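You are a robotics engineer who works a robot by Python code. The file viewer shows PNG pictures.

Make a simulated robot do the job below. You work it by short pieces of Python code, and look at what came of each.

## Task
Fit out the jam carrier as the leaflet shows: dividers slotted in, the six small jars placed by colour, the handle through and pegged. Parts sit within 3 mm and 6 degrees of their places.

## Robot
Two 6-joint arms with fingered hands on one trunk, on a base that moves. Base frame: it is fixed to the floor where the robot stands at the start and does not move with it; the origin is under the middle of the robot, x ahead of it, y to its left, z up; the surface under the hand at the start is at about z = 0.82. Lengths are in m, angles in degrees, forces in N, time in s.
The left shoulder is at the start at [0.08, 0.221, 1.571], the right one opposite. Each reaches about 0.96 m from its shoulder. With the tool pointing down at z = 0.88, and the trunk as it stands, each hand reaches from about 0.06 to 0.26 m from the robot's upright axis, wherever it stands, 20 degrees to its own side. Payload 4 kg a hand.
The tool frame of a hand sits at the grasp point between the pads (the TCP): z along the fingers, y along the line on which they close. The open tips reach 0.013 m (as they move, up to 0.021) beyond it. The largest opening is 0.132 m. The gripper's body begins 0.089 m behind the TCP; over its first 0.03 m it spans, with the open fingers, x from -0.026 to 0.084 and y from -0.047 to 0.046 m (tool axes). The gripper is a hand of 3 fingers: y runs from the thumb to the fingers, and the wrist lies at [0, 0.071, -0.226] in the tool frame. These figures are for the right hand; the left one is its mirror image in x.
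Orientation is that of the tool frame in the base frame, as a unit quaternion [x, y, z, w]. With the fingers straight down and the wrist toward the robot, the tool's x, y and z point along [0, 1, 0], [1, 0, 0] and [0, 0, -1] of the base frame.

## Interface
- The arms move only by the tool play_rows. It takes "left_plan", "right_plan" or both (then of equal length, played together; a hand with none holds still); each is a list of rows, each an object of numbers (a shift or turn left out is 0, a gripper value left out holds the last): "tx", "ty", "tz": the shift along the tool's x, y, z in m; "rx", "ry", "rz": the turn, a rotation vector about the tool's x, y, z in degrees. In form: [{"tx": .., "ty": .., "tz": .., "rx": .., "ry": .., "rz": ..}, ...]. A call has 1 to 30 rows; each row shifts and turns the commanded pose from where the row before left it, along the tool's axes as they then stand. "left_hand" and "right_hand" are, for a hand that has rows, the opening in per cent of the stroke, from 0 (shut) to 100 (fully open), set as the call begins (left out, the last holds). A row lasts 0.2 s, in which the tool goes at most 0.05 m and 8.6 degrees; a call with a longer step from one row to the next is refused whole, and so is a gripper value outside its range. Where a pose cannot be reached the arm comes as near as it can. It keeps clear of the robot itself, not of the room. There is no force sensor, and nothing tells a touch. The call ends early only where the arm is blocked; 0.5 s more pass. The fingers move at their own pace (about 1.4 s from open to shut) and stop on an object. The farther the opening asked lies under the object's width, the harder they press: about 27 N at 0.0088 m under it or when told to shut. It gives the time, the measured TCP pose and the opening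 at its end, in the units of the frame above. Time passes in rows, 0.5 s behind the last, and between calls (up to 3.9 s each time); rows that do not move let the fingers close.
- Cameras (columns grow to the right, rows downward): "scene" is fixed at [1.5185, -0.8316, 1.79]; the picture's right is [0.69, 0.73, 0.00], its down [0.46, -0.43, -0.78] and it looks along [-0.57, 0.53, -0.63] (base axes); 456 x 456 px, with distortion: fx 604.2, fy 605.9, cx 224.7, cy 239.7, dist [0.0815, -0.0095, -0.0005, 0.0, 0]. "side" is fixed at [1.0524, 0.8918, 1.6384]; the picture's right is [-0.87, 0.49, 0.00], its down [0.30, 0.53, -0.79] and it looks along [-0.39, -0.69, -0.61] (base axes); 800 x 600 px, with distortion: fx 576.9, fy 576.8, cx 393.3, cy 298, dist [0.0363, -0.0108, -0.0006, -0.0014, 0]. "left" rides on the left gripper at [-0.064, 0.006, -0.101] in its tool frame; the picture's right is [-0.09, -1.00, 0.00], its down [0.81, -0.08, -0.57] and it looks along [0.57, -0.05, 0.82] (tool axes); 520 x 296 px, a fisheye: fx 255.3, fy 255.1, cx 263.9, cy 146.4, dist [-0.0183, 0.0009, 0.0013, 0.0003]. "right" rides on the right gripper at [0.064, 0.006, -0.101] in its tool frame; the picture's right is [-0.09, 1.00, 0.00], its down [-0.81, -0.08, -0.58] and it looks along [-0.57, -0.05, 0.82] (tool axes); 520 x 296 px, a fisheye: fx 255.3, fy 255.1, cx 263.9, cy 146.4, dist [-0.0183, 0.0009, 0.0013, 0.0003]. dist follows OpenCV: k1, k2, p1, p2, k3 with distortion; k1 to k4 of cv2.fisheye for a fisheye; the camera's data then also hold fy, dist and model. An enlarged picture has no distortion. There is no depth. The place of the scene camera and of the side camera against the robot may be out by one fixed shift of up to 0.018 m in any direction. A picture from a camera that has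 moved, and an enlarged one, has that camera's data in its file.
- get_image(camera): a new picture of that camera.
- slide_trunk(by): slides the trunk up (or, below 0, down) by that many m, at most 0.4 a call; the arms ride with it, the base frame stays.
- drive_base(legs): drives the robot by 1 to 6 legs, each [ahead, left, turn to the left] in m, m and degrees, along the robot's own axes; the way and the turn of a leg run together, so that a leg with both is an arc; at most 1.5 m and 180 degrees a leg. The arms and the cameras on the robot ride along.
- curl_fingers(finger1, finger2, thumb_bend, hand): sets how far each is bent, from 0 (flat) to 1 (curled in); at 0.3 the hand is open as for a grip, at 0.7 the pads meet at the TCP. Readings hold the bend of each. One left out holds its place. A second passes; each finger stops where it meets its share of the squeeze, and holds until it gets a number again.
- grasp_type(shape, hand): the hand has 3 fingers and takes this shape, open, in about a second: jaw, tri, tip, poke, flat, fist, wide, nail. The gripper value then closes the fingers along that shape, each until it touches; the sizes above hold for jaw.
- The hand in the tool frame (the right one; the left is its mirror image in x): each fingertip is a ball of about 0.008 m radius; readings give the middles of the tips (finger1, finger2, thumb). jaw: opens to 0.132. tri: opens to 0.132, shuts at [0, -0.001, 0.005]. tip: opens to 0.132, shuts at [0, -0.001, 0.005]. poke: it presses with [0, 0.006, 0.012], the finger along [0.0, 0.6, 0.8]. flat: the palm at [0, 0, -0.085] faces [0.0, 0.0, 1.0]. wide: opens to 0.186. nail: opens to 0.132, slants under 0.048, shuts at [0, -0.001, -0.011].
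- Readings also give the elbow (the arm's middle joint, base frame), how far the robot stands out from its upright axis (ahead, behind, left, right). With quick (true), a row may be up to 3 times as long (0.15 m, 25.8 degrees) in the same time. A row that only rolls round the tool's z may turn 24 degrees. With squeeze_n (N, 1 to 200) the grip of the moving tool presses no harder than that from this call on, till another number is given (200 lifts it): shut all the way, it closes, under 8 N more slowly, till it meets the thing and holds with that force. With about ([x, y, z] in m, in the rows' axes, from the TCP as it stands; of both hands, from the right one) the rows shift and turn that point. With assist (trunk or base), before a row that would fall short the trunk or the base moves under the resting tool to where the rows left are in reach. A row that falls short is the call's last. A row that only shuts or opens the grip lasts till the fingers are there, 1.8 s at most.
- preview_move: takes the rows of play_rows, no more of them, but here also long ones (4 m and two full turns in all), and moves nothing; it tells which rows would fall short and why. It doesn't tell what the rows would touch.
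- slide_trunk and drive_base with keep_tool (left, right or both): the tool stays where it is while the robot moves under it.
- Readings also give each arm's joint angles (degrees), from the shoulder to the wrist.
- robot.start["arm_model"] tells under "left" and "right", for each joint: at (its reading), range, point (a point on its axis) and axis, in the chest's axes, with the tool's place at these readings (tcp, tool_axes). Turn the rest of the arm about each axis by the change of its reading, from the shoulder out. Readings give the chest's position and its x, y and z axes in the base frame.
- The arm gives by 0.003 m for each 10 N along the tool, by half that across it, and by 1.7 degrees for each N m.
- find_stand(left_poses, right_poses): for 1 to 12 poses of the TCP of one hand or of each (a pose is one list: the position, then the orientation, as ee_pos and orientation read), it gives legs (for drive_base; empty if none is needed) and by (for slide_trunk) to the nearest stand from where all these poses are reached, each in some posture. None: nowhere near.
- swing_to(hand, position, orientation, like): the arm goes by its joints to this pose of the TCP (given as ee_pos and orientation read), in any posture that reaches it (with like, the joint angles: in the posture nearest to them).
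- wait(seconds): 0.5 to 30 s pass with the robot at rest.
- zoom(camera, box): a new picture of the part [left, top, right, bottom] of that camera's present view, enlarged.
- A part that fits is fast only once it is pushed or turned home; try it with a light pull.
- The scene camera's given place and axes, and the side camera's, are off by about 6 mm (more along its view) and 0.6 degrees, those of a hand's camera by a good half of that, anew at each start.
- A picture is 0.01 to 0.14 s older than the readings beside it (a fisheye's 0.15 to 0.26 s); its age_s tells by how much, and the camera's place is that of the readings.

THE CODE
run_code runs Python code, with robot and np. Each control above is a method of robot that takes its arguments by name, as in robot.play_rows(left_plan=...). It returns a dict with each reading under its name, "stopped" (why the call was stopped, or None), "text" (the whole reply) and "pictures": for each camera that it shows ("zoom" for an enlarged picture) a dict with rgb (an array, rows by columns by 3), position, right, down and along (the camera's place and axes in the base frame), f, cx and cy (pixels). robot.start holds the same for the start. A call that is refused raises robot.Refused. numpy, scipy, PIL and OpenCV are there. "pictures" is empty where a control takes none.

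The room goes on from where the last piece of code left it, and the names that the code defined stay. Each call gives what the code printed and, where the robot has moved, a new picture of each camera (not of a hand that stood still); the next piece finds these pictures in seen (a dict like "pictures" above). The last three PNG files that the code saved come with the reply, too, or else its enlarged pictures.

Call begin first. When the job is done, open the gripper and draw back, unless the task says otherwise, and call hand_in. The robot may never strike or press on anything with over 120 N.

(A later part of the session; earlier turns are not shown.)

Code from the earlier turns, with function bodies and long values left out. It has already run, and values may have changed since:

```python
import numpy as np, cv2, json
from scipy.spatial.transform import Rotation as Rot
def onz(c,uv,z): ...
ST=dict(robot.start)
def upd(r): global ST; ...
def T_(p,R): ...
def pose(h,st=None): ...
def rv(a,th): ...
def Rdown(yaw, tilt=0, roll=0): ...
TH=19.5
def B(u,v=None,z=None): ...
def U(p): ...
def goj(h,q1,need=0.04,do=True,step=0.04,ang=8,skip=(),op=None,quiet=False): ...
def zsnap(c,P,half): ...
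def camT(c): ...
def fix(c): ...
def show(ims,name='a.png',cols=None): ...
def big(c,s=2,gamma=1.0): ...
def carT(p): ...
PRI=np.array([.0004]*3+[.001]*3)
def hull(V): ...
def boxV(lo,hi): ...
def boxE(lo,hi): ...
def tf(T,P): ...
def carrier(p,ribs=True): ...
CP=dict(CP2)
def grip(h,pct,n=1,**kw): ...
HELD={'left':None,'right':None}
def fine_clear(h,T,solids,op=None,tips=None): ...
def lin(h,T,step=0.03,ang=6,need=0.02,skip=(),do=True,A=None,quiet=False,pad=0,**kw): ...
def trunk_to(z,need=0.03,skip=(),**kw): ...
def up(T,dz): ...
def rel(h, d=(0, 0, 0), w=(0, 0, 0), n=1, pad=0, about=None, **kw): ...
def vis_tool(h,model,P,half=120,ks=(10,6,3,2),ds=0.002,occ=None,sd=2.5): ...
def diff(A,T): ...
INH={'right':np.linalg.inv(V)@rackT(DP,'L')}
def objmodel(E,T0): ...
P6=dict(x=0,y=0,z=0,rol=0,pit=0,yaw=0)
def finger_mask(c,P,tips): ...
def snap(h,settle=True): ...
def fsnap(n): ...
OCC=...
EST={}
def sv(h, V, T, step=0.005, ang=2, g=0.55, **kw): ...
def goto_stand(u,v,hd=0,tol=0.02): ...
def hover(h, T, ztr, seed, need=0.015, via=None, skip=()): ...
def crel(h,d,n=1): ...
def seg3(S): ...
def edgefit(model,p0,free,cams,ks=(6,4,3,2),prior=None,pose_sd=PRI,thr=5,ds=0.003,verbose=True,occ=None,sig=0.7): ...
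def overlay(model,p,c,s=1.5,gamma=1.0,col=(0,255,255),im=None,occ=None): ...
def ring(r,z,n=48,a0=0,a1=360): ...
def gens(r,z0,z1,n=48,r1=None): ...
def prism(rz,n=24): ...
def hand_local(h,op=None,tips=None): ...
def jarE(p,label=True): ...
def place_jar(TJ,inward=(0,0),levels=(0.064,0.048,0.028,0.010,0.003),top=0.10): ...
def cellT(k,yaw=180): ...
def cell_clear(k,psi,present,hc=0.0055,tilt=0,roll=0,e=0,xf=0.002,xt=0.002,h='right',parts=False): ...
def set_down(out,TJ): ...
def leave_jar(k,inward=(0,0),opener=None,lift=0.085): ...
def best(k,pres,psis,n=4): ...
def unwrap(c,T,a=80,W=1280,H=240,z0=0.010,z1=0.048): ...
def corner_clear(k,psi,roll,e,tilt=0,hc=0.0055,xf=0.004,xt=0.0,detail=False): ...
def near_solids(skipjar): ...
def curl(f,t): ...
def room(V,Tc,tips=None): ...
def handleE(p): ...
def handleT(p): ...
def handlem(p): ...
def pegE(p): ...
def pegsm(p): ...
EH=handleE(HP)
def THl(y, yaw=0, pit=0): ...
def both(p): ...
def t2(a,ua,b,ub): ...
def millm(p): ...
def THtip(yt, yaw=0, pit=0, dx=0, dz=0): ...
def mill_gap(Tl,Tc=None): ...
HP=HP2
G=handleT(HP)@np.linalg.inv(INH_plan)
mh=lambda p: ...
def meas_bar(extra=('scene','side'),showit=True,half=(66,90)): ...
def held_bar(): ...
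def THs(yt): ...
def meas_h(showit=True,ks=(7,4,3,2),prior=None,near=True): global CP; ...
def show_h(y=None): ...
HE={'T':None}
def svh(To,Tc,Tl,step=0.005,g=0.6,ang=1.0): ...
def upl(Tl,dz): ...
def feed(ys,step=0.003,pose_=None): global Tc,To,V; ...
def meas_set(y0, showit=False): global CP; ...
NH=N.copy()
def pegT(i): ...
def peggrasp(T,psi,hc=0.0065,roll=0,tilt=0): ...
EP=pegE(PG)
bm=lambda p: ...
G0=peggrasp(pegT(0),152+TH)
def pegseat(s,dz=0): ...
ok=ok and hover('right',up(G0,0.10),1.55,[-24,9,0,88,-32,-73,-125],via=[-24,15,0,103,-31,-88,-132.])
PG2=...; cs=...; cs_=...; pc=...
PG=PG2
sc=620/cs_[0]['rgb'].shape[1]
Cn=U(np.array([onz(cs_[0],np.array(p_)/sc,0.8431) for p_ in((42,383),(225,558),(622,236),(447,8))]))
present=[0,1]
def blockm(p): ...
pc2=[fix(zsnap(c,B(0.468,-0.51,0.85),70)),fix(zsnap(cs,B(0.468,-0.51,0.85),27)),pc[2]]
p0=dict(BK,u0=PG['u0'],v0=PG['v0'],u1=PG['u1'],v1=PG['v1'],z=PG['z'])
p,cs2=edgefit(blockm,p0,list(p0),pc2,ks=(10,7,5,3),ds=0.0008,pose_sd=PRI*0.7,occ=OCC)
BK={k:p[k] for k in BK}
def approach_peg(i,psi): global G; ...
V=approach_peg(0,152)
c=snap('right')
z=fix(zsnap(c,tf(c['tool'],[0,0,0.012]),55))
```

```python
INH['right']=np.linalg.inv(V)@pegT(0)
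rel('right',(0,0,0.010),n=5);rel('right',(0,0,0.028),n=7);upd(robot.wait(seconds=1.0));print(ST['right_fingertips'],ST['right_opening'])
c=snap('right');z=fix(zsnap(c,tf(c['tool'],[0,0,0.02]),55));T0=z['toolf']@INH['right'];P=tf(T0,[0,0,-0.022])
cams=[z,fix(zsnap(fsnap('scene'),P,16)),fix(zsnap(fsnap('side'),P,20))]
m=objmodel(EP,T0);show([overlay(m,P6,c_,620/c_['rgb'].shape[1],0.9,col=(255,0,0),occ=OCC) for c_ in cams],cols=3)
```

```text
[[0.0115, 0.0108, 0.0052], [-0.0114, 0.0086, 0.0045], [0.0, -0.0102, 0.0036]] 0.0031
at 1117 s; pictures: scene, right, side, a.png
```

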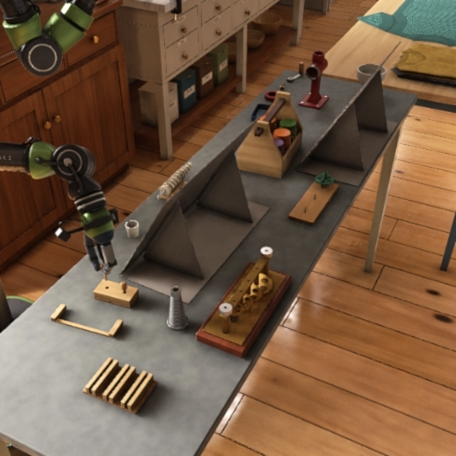

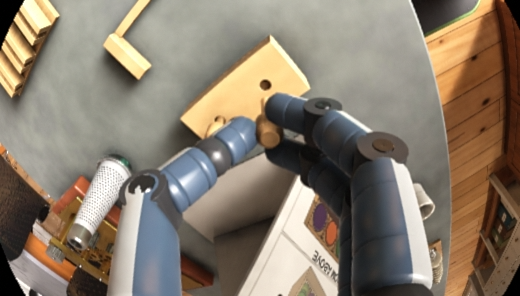

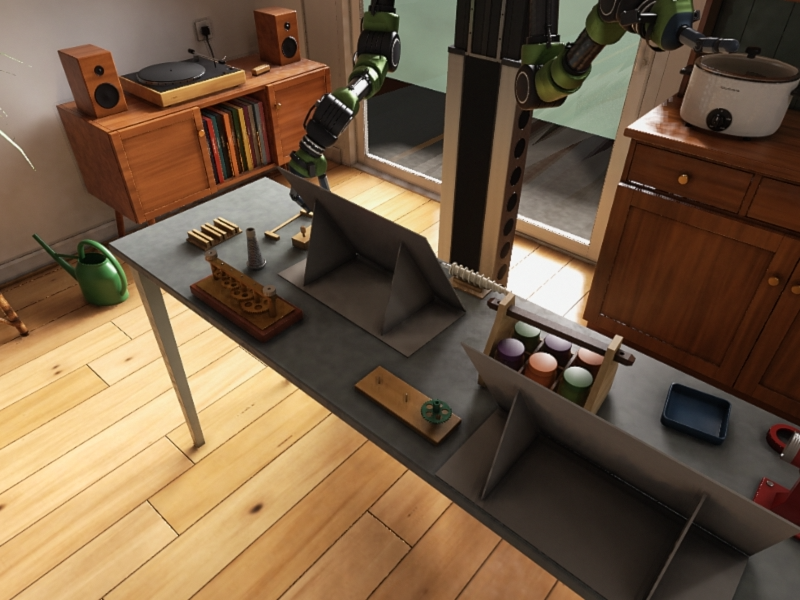

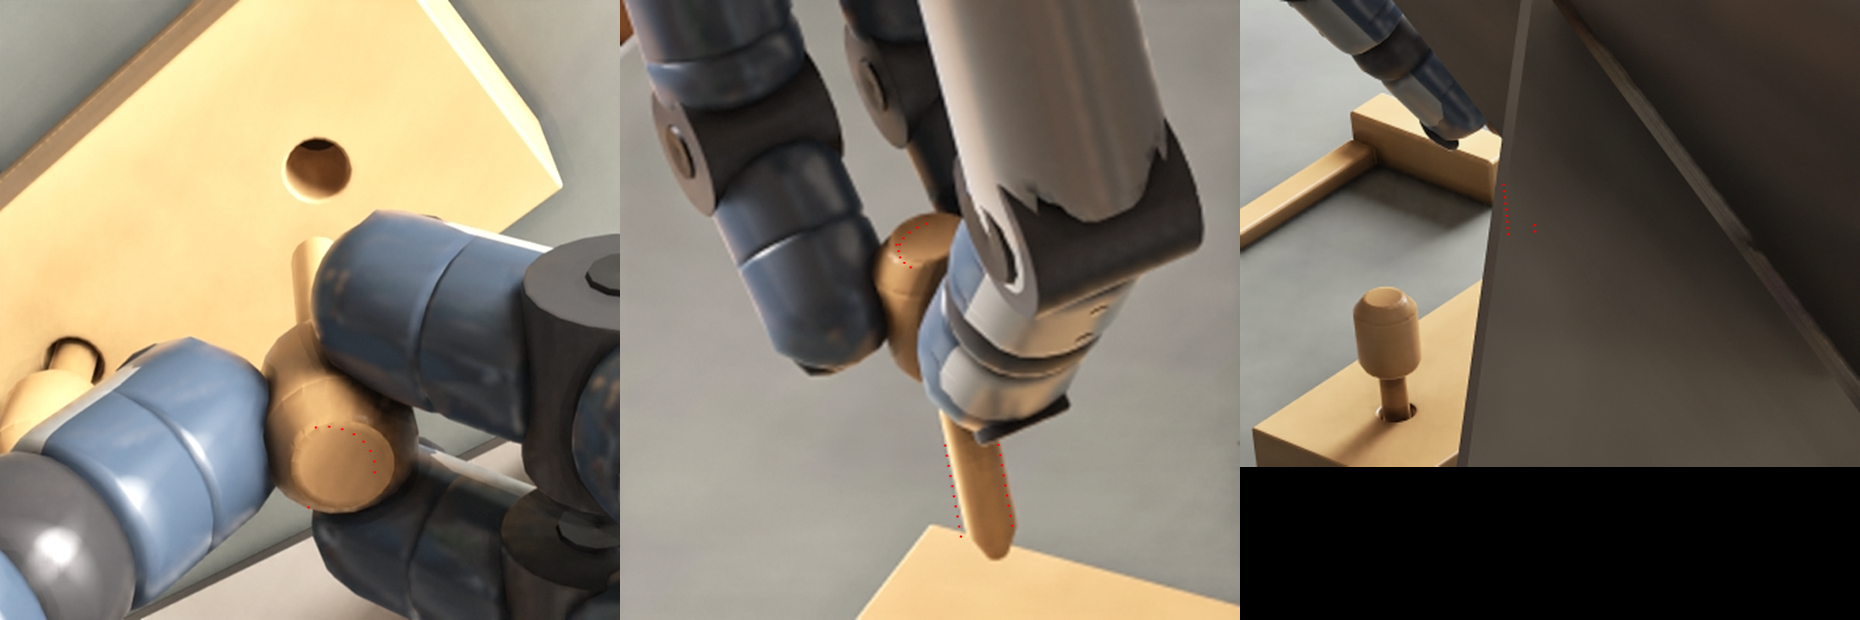

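```python
present=[1];HELD['right']=tf(INH['right'],np.array([[0,0,-z_] for z_ in (0,0.016,0.03,0.047)]))
ok=lin('right',up(pose('right'),0.08),step=0.02,need=0.008,skip=('pegs',)) and trunk_to(1.585)
ok=ok and goj('right',np.array([-23,22,0,100,-31,-92,-133.]),need=0.04)
print(U(pose('right')[:3,3]))
ok=ok and goto_stand(-0.1,0.11)
Tp=pegseat(-1,0.06);Gq=carT(CP)@peggrasp(Tp,150)
ok=ok and hover('right',Gq,1.55,[-25,29,0,77,-30,-79,-131],need=0.0,skip=('carrier',))
print(bool(ok),ST['right_opening'])
if ok:
    c=snap('right');z=fix(zsnap(c,tf(c['tool'],[0,0,0.035]),60));T0=z['toolf']@INH['right'];P=tf(T0,[0,0,-0.04])
    cams=[z,fix(zsnap(fsnap('scene'),P,18)),fix(zsnap(fsnap('side'),P,36))]
    m=objmodel(EP,T0);show([overlay(m,P6,c_,620/c_['rgb'].shape[0],0.8,col=(255,0,0),occ=OCC)[:,-720:] for c_ in cams[:2]]+[overlay(m,P6,cams[2],1,0.8,col=(255,0,0))[:,80:720]],cols=3)
```

```text
lin rows 4 margin 39 clear 0.044 ('stand1', np.int64(28)) [ -23.   10.    0.   91.  -31.  -76. -127.]
  err mm/deg (array([ 0. ,  0.7, -0.3]), array([0., 0., 0.]))
trunk 1.5831 clear 0.069
rows 5 clear (np.float64(0.08079236229399617), 'stand1', np.int64(87))
right [-22.7, 22.2, 0.0, 99.7, -30.8, -92.2, -133.3] [ 0.5028 -0.4961  1.176 ]
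[ 0.5028 -0.4961  1.176 ]
drive clear (np.float64(0.09325553175906837), 'stand1', np.int64(87), 'right', np.float64(0.07692307692307693))
base [-0.0982  0.1081 -0.5   ]
hover q [ -25.   28.    0.   73.  -30.  -76. -129.] 0.0
trunk 1.5491 clear 0.095
True 0.0031
at 1128 s; pictures: scene, right, left, side, a.png
```

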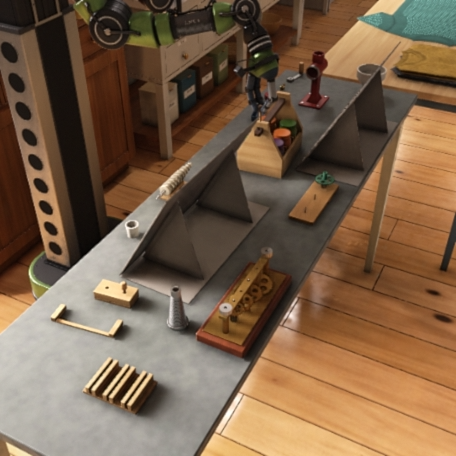

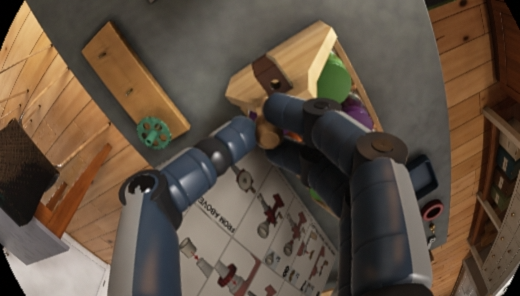

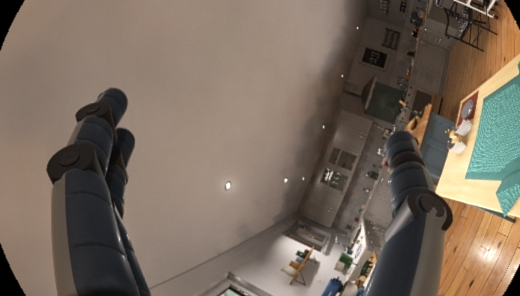

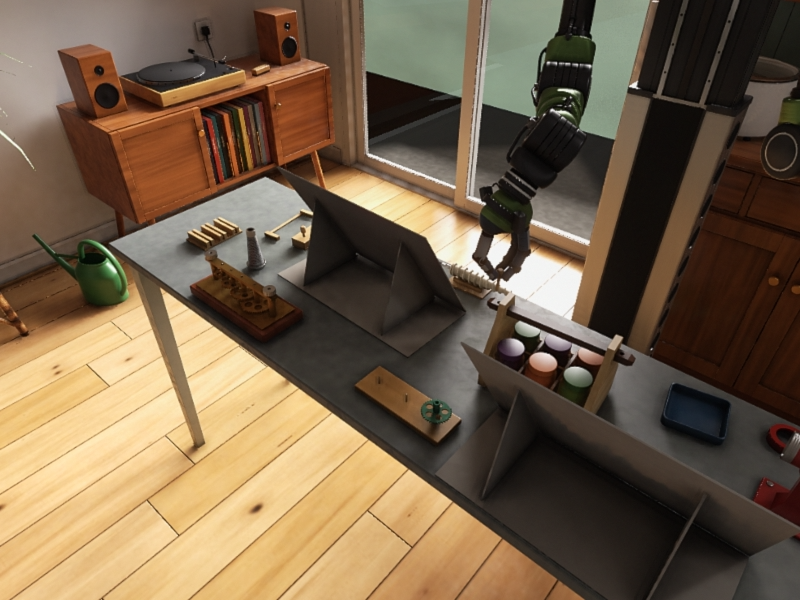

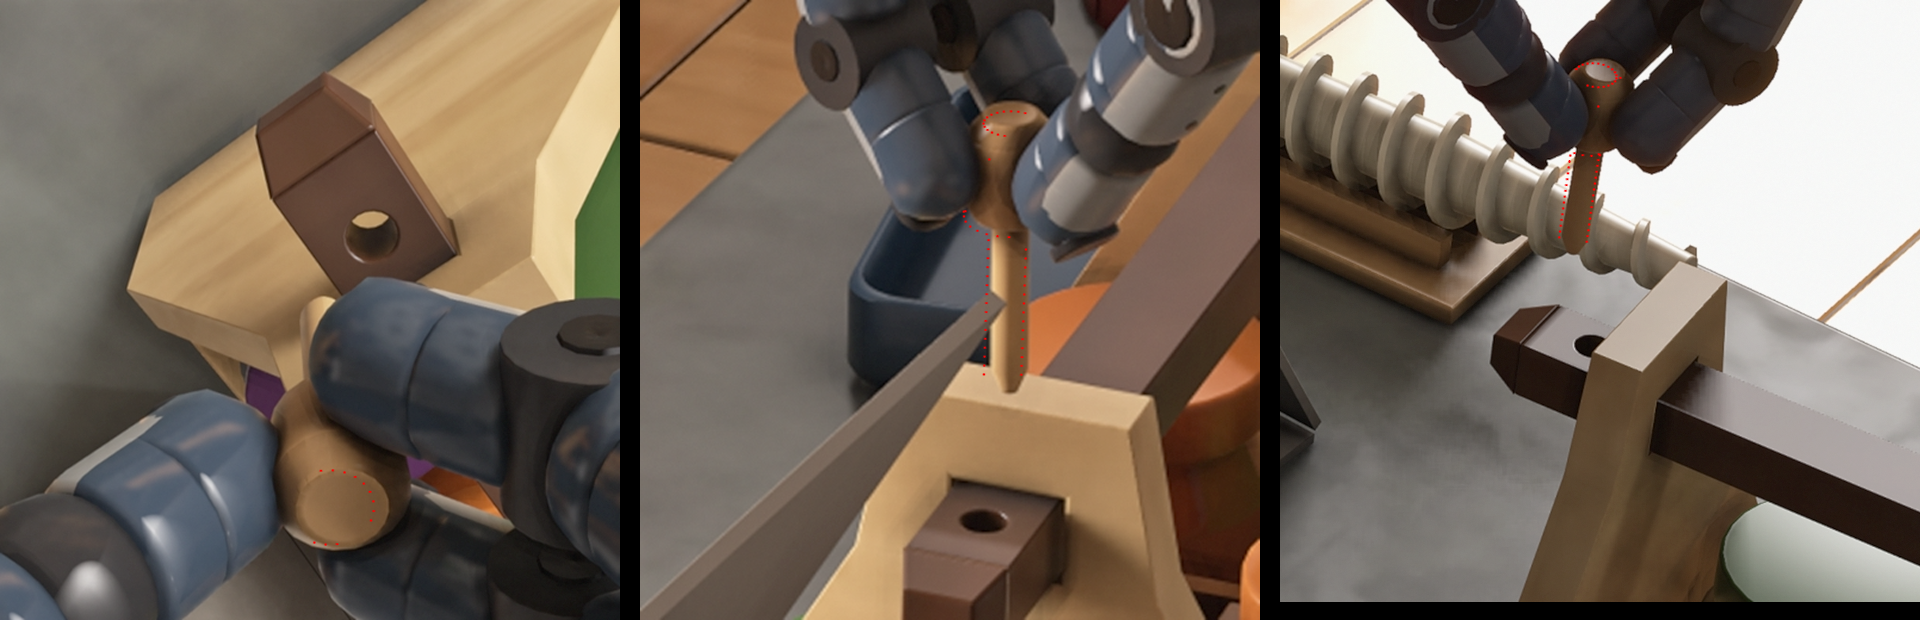

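```python
fm_old=finger_mask
def pegE(p):
    r,rt,rs,ht,hb,hh,Ls=p['r'],p['rt'],p['rs'],p['ht'],p['hb'],p['hh'],p['Ls'];Lp,rp=p.get('Lp',0.005),p.get('rp',0.0013)
    S=np.vstack([ring(rt,0,24),ring(r,-ht,24),ring(r,-hb,24),gens(r,-hb,-ht),gens(rs,-hh-Ls,-hh),gens(rp,-hh-Ls-Lp,-hh-Ls,r1=rs),ring(rp,-hh-Ls-Lp,12)])
    return S,[prism([(rt,0),(r,-ht),(r,-hb),(p['rb'],-hh)]),prism([(rs,-hh),(rs,-hh-Ls),(rp,-hh-Ls-Lp)])]
PG.update(Ls=0.0245,Lp=0.005,rp=0.0013)
def meas_peg(s,free=(),showit=True,ks=(9,6,4,2),inhand=True,T0=None,prior=None):
    global CP,NH,finger_mask,PG,EP
    c=snap('right');Tc0=carT(CP);hole=tf(Tc0@NH,[-s*HP['xh'],0,HP['h']]);z0=fix(zsnap(c,tf(c['tool'],[0,0,0.03]),75));Tt=z0['toolf']
    if T0 is None: T0=Tt@INH['right']
    at=0.5*(hole+T0[:3,3])-[0,0,0.005];cams=[z0,fix(zsnap(fsnap('scene'),at,21)),fix(zsnap(fsnap('side'),at,40))]
    Lp_,Lr_,nf=hand_local('right',tips=ST['right_fingertips']);SP=tf(Tt,Lp_[:nf]);SR=Lr_[:nf]
    def fm(c_,P,tips):
        o=c_['position'];hand=np.linalg.norm(o-Tt[:3,3])<0.3;D=P-o;L=np.linalg.norm(D,axis=1);D=D/L[:,None];t=(SP-o)@D.T
        d=np.sqrt(np.maximum(((SP-o)**2).sum(1)[:,None]-t**2,0));return ~((d<SR[:,None]+(0.0008 if hand else 0.0015))&(t<L[None]+0.002)).any(0)
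    Ti=np.linalg.inv(Tc0);S0,so0=carrier(CP,False);S0=tf(Ti,seg3(S0));so0=[tf(Ti,V_) for V_ in so0]
    near=(S0[:,:2,1]*s).max(1)>0.06;S0=S0[near];so0=[V_ for V_ in so0 if (V_[:,1]*s).max()>0.08]
    def m(p):
        T=carT(dict(CP,cu=p['cu'],cv=p['cv'],yaw=p['yawc'],z0=p['z0']));N=NH.copy();N[:3,3]+=[p['hx'],p['hy'],0];E=pegE(dict(PG,**{k:p[k] for k in free}))
        Tp=T0@T_([p['x'],p['y'],p['z']],Rot.from_rotvec(np.radians([p['rol'],p['pit'],0])).as_matrix());m.T,m.N,m.Tc=Tp,N,T
        return np.vstack([tf(T,S0),tf(T@N,EH[0]),tf(Tp,E[0])]),[tf(T,V_) for V_ in so0]+[tf(T@N,EH[1][0])]+[tf(Tp,V_) for V_ in E[1]]
    p0=dict(x=0,y=0,z=0,rol=0,pit=0,hx=0,hy=0,cu=CP['cu'],cv=CP['cv'],yawc=CP['yaw'],z0=CP['z0']);p0.update({k:PG[k] for k in free})
    pr=dict(x=.002,y=.002,z=.002,rol=3,pit=3,hx=0.0005,hy=0.001,cu=.0015,cv=.0015,yawc=0.3,z0=0.0003);pr.update(prior or {})
    finger_mask=fm
    try:
        p,cs_=edgefit(m,p0,list(p0),cams,ks=ks,ds=0.0007,pose_sd=PRI*1.5,prior=pr,occ=OCC,verbose=False);m(p)
        meas_peg.ims=[overlay(m,p,c_,620/c_['rgb'].shape[0],0.8,col=(255,0,0),occ=OCC) for c_ in cs_];w=meas_peg.ims[2].shape[1];meas_peg.ims[2]=meas_peg.ims[2][:,(w-620)//2:(w+620)//2]
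    finally: finger_mask=fm_old
    if free: PG.update({k:p[k] for k in free});EP=pegE(PG);print({k:round(float(p[k]),4) for k in free})
    V=camT(cs_[0])@np.linalg.inv(camT(z0))@Tt;slip=np.zeros(3)
    if inhand: old=INH['right'];INH['right']=np.linalg.inv(V)@m.T;slip=(INH['right'][:3,3]-old[:3,3])*1e3
    CP=dict(CP,cu=p['cu'],cv=p['cv'],yaw=p['yawc']);NH=m.N;L=np.linalg.inv(m.Tc)@m.T;seat=pegseat(s)[:3,3];Lt=PG['hh']+PG['Ls']+PG['Lp']
    r=dict(top=(L[:3,3]-seat)*1e3,tip=(tf(L,[0,0,-Lt])-seat+[0,0,PG['hh']])*1e3,lean=np.degrees(L[:2,2]),slip=slip);meas_peg.r=r
    print('tip vs hole',np.round(r['tip'],1),'head vs seat',np.round(r['top'],1),'lean',np.round(r['lean'],1),'slip',np.round(slip,1),'handle y %.1f'%(NH[1,3]*1e3),edgefit.npts,round(edgefit.med,2))
    if showit: show(meas_peg.ims,cols=3)
    return V,m.T,m.Tc
V,To,Tc=meas_peg(-1,free=('Ls','Lp','rp'),ks=(12,9,6,4,2))
```

```text
{'Ls': 0.027, 'Lp': 0.0041, 'rp': 0.0012}
tip vs hole [ 5.4 -5.4 26.9] head vs seat [ 3.6 -4.6 57.9] lean [-2.3  0.9] slip [ 0.9  1.3 -1.6] handle y 0.4 [1290, 1137, 1034] 0.34
at 1129 s; pictures: scene, side, a.png
```

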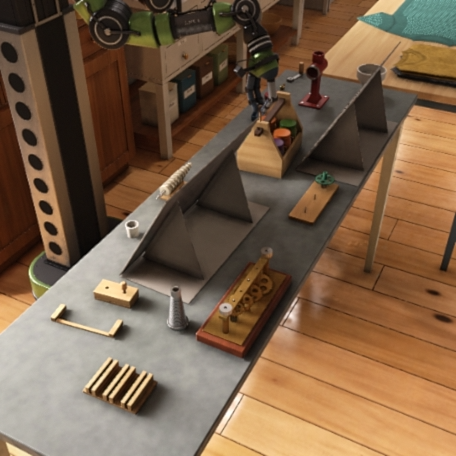

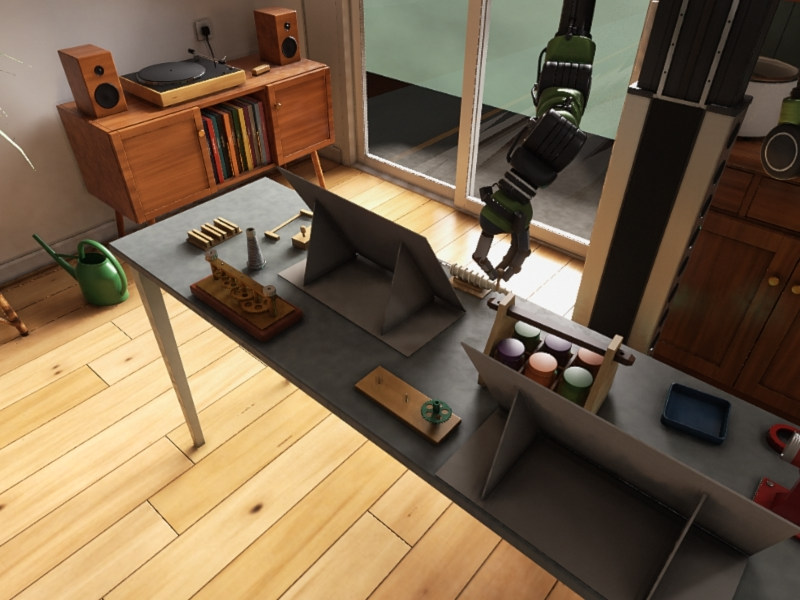

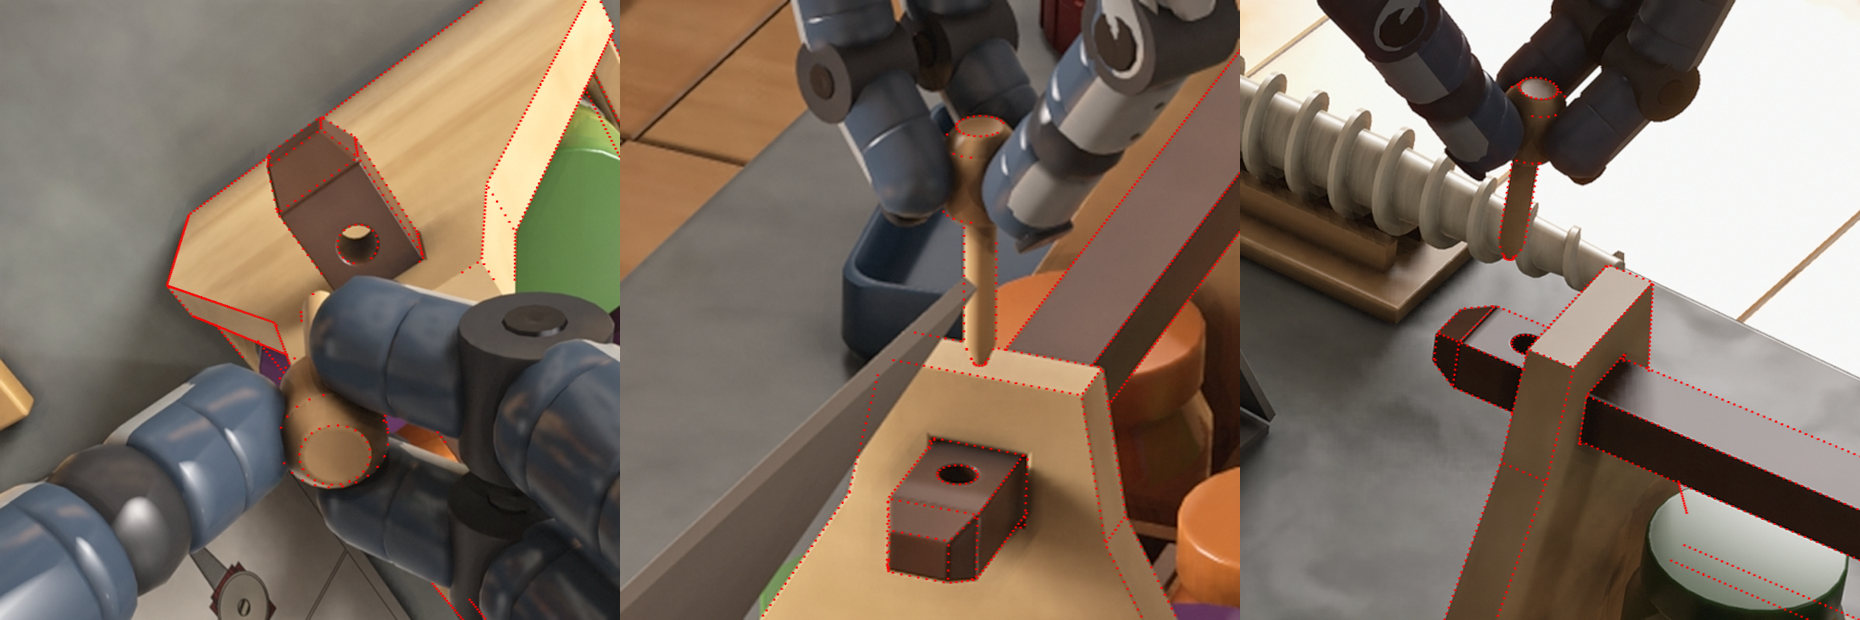

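```python
def pegT_goal(s,To,Tc,dz):
    L=np.linalg.inv(Tc)@To;N=pegseat(s,dz);N[:3,:3]=rv([0,0,1],np.arctan2(L[1,0],L[0,0]));return N
def wall_gap(V,Tc): return fine_clear('right',np.linalg.inv(Tc)@V,[tf(np.linalg.inv(carT(CP)),x) for x in carrier(CP,False)[1]],tips=ST['right_fingertips'])[0]
def line_up(s):
    global V,To,Tc
    HE['T']=None
    for i,dz in enumerate((0.05,0.04,0.035,0.035,0.035,0.035)):
        svh(To,Tc,pegT_goal(s,To,Tc,dz),0.004);V,To,Tc=meas_peg(s,showit=False);r=meas_peg.r
        if edgefit.med>0.8: print('poor fit');break
        if i>=2 and np.abs(r['tip'][:2]).max()<0.7 and np.abs(r['lean']).max()<1: break
    show(meas_peg.ims,cols=3)
    print('wall gap at 14, 16, 18 mm',[wall_gap(Tc@pegT_goal(s,To,Tc,dz)@np.linalg.inv(INH['right']),Tc) for dz in (0.014,0.016,0.018)])
line_up(-1)
```

```text
tip vs hole [-0.5  0.3 19.2] head vs seat [-0.4  0.5 50.3] lean [0.2 0.2] slip [-0.1 -0.   0.1] handle y 0.4 [1340, 1030, 1063] 0.35
tip vs hole [-0.3 -0.2  8.7] head vs seat [-0.1 -0.  39.8] lean [0.3 0.2] slip [-0.1  0.   0.2] handle y 0.3 [1218, 938, 1083] 0.32
tip vs hole [0.6 0.8 4.4] head vs seat [ 0.5  0.9 35.5] lean [-0.   0.2] slip [ 0.1 -0.  -0.1] handle y 0.3 [1181, 936, 1077] 0.32
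tip vs hole [0.4 0.1 3.5] head vs seat [ 0.3  0.1 34.6] lean [-0.  0.] slip [-0.1 -0.   0.1] handle y 0.3 [1152, 943, 1084] 0.32
wall gap at 14, 16, 18 mm [-0.0027, -0.0007, 0.0013]
at 1134 s; pictures: scene, right, side, a.png
```

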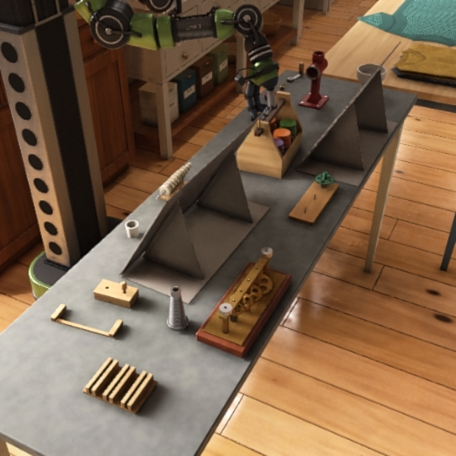

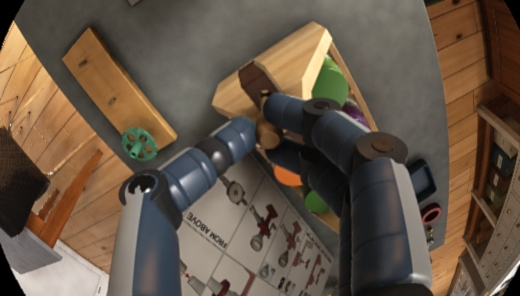

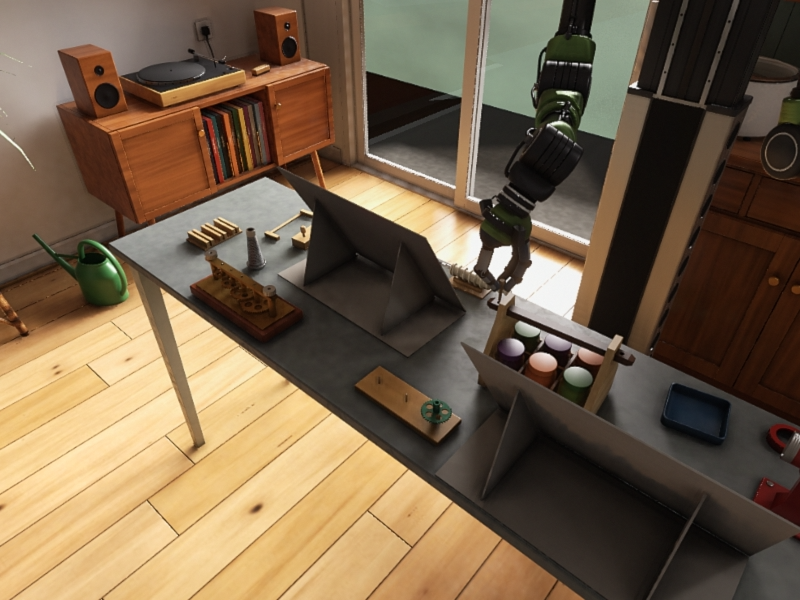

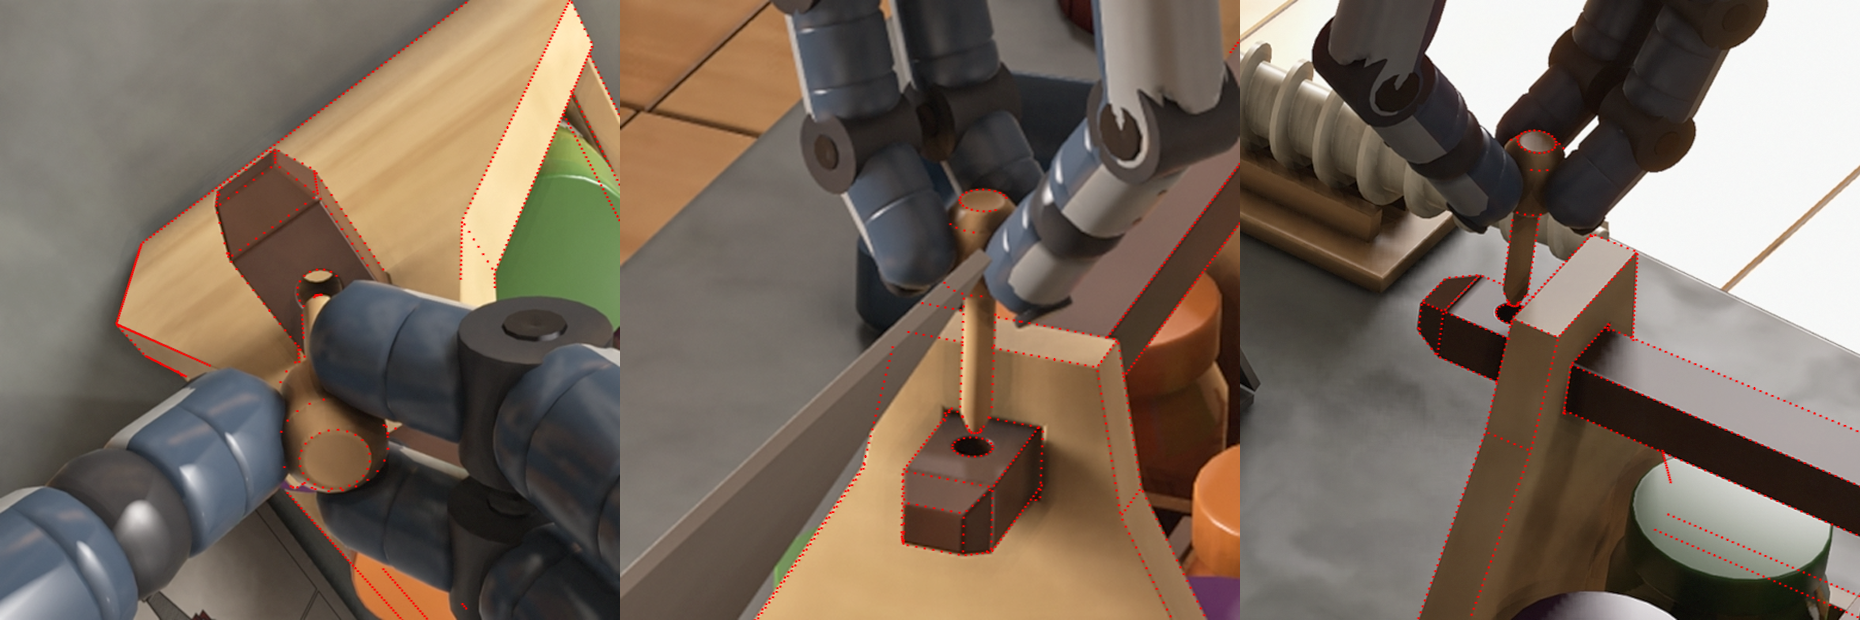

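```python
def sink(s,levels):
    global V,To,Tc
    for dz in levels:
        r=svh(To,Tc,pegT_goal(s,To,Tc,dz),0.0015);V,To,Tc=meas_peg(s,showit=False);R=meas_peg.r
        if r.get('stopped') or edgefit.med>0.8 or R['top'][2]-dz*1e3>2 or np.abs(R['lean']).max()>3 or np.abs(R['slip']).max()>1.2: print('stop: check');break
    show(meas_peg.ims,cols=3);print('wall gap',wall_gap(V,Tc))
sink(-1,(0.029,0.024,0.0188))
```

```text
tip vs hole [-1.1 -0.9 -1.3] head vs seat [-0.9 -1.1 29.8] lean [ 0.2 -0.3] slip [ 0.2  0.  -0. ] handle y 0.3 [1143, 916, 1049] 0.3
tip vs hole [-0.7  0.1 -7.8] head vs seat [-0.9  0.3 23.2] lean [-0.2  0.3] slip [-0.1  0.   0.1] handle y 0.3 [1067, 810, 1009] 0.31
tip vs hole [  0.4   0.6 -12.3] head vs seat [ 0.5  0.8 18.8] lean [0.1 0.3] slip [-0.2  0.   0.1] handle y 0.3 [1037, 730, 970] 0.29
wall gap 0.0022
at 1139 s; pictures: scene, right, side, a.png
```

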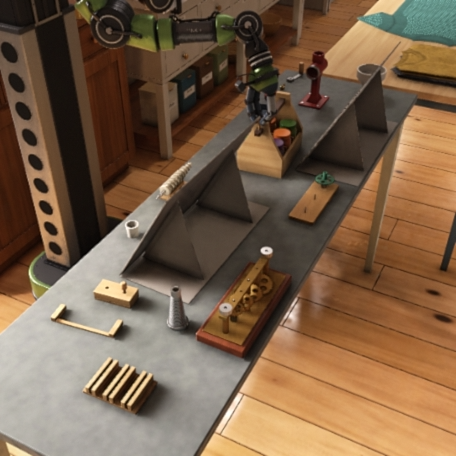

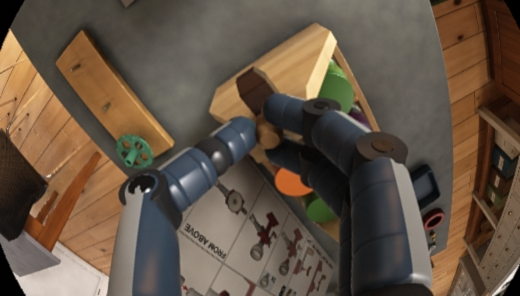

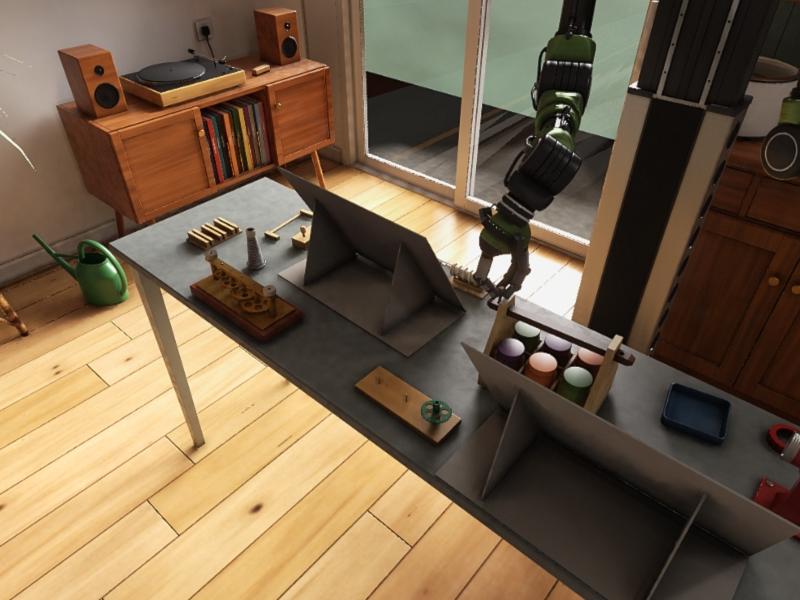

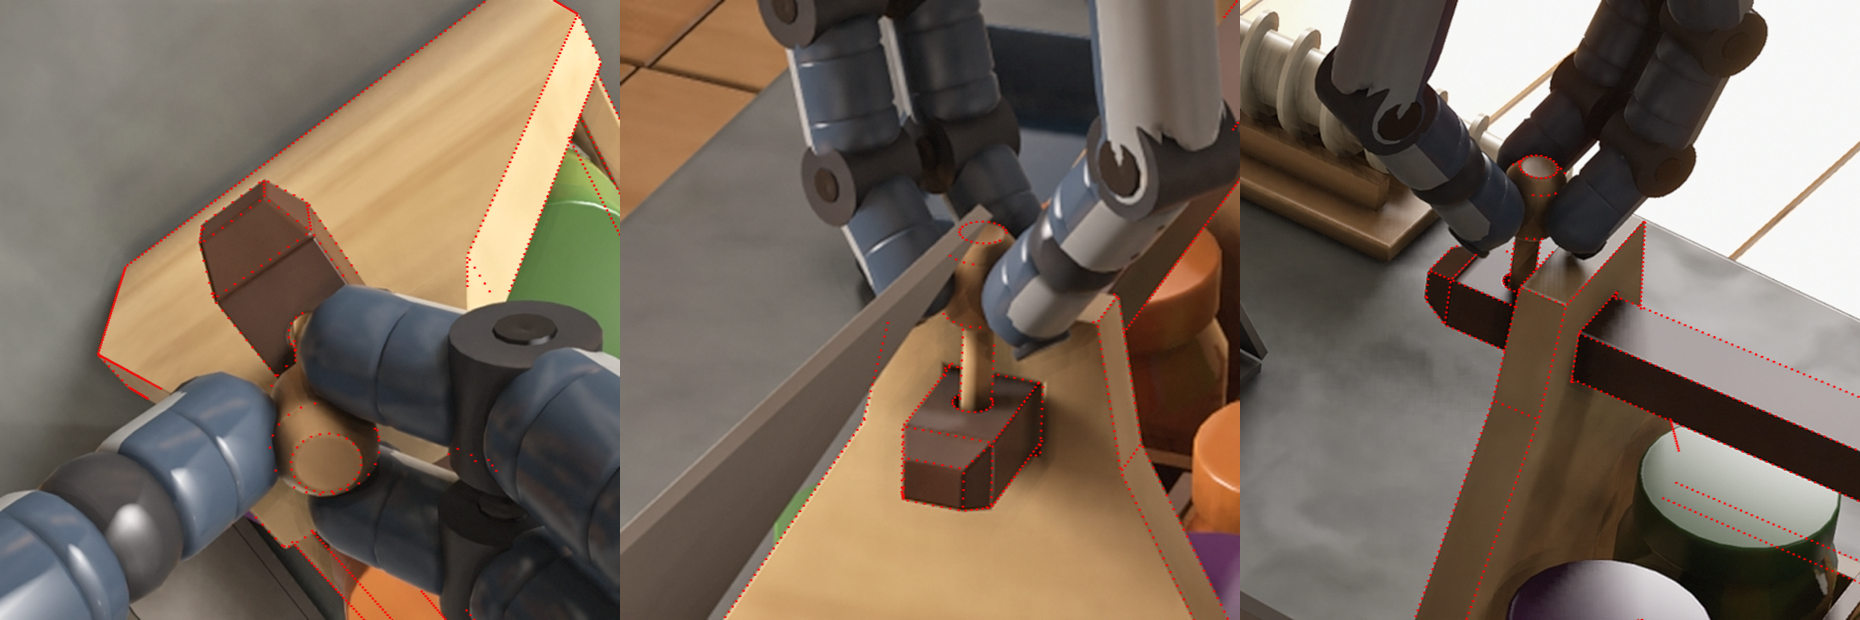

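```python
crel('right',(-0.0003,-0.001,0),n=2);V,To,Tc=meas_peg(-1,showit=False)
grip('right',14);HELD['right']=None;HE['T']=None
crel('right',(0,0,0.03),n=4)
V,To,Tc=meas_peg(-1,inhand=False,T0=carT(CP)@pegseat(-1),prior=dict(z=0.005))
```

```text
tip vs hole [  0.5  -0.8 -12. ] head vs seat [ 0.6 -0.9 19.1] lean [ 0.2 -0. ] slip [ 0.1 -0.  -0.3] handle y 0.3 [1000, 735, 965] 0.29
tip vs hole [  0.3   0.5 -29.8] head vs seat [0.1 0.4 1.3] lean [-0.3 -0.1] slip [0. 0. 0.] handle y 0.3 [1553, 1138, 1039] 0.32
at 1143 s; pictures: scene, right, side, a.png
```

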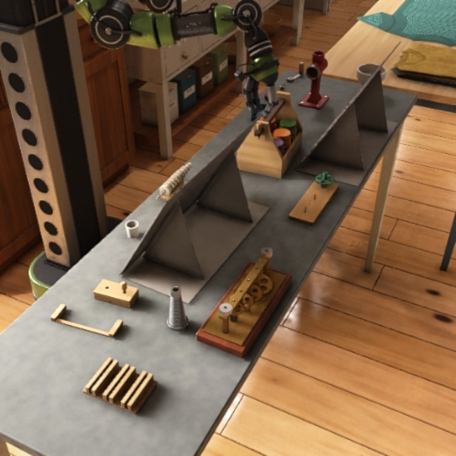

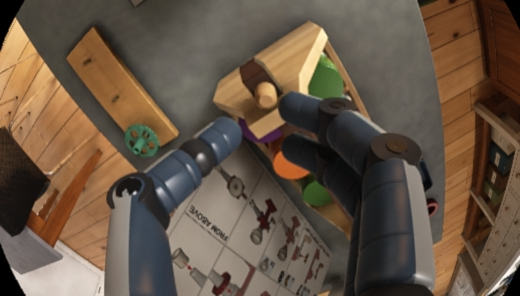

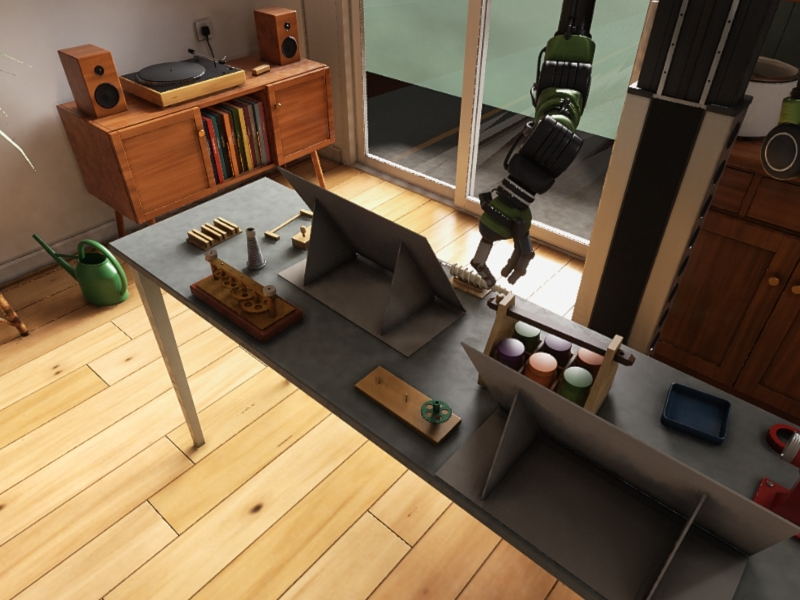

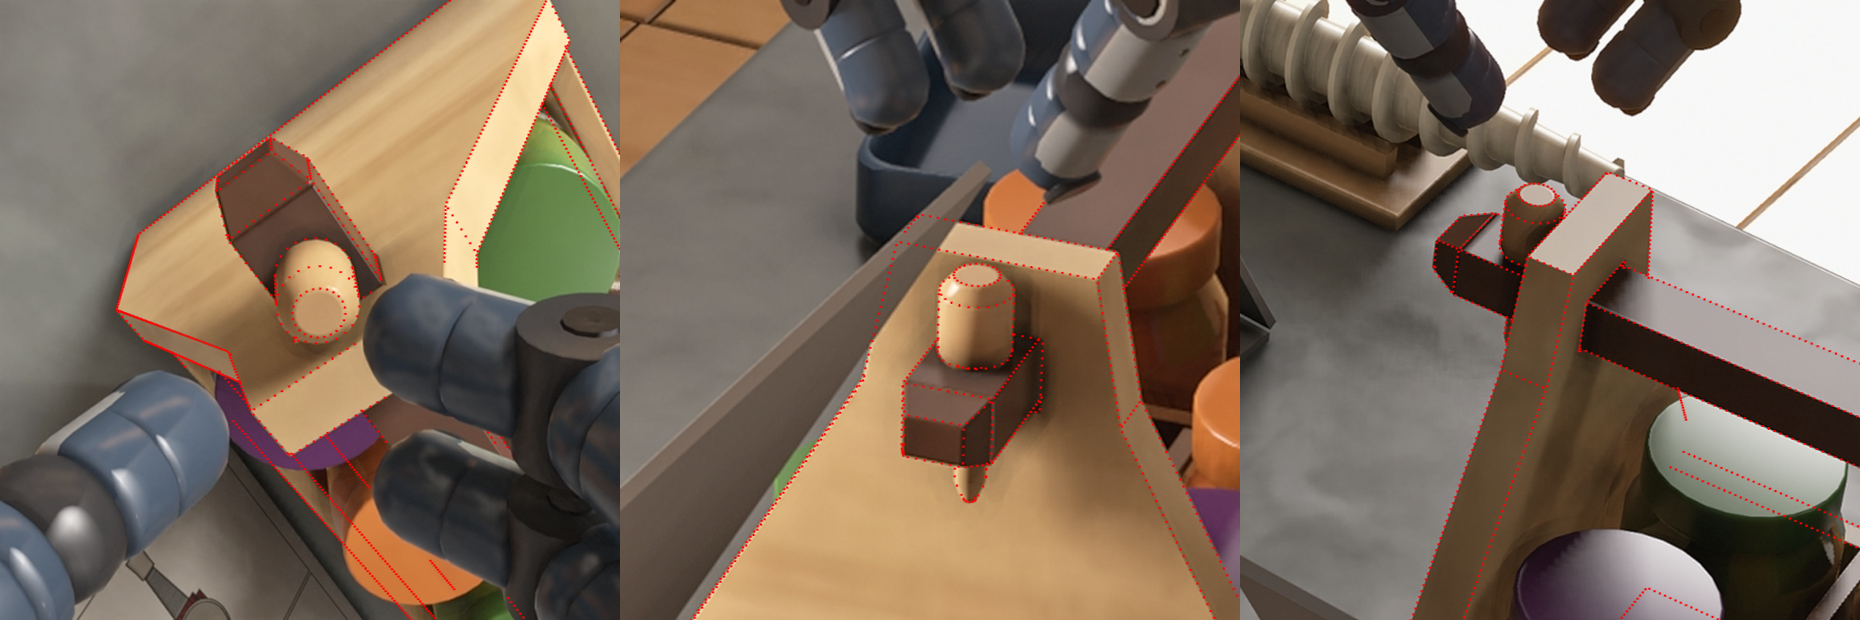

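```python
def press_peg(s,psi,roll,finger=0,depth=0.0025):
    global V,To,Tc
    L0=np.linalg.inv(Tc)@To;top=L0[:3,3].copy();grip('right',0,squeeze_n=10);upd(robot.wait(seconds=0.8));tip=np.array(ST['right_fingertips'][finger]);print(ST['right_fingertips'])
    R=Rdown(psi,0,roll);Gl=lambda dz:T_(top+[0,0,0.008+dz]-R@tip,R)
    print('gap to wall at full press',wall_gap(Tc@Gl(-depth),Tc));EST['right']=None
    V,To,Tc=meas_peg(s,inhand=False,T0=To,showit=False)
    for dz in (0.012,0.005,0.0005,-depth):
        sv('right',V,Tc@Gl(dz),0.003 if dz>0.001 else 0.001,ang=3)
        V,To,Tc=meas_peg(s,inhand=False,T0=To,showit=False,prior=dict(x=0.001,y=0.001,rol=1,pit=1));print('   fingertip over head',np.round((tf(np.linalg.inv(Tc)@V,tip)-top-[0,0,0.008])*1e3,1))
    ims=meas_peg.ims;EST['right']=None
    crel('right',(0,0,0.006),n=3);crel('right',(0,0,0.025),n=3)
    V,To,Tc=meas_peg(s,inhand=False,T0=To,showit=False);show(ims+meas_peg.ims,cols=3)
press_peg(-1,150,-14)
```

```text
[[0.0123, 0.0048, 0.0043], [-0.0124, 0.0044, 0.0053], [0.0001, -0.0025, 0.0026]]
gap to wall at full press 0.0003
tip vs hole [  0.2   0.4 -29.8] head vs seat [0.2 0.3 1.2] lean [-0. -0.] slip [0. 0. 0.] handle y 0.4 [1272, 1279, 1076] 0.36
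tip vs hole [  0.2   0.4 -29.8] head vs seat [0.2 0.4 1.2] lean [-0.1  0. ] slip [0. 0. 0.] handle y 0.4 [915, 1138, 975] 0.35
   fingertip over head [ 1.2  1.  11.4]
tip vs hole [  0.3   0.5 -29.9] head vs seat [0.1 0.4 1.2] lean [-0.2 -0.2] slip [0. 0. 0.] handle y 0.3 [894, 1090, 998] 0.34
   fingertip over head [-0.4 -0.1  6.7]
tip vs hole [  0.3   0.2 -30. ] head vs seat [0.2 0.2 1.1] lean [-0.1 -0.1] slip [0. 0. 0.] handle y 0.2 [890, 1026, 917] 0.35
   fingertip over head [-0.8  0.7  1.5]
tip vs hole [  0.3   0.4 -30.1] head vs seat [ 0.7 -0.2  0.9] lean [ 0.4 -0.7] slip [0. 0. 0.] handle y -0.0 [883, 1052, 869] 0.35
   fingertip over head [-0.7  0.8  0.2]
tip vs hole [  0.5  -0.3 -29.9] head vs seat [ 0.4 -0.3  1.2] lean [-0. -0.] slip [0. 0. 0.] handle y 0.2 [942, 1256, 1099] 0.36
at 1186 s; pictures: scene, right, side, a.png
```

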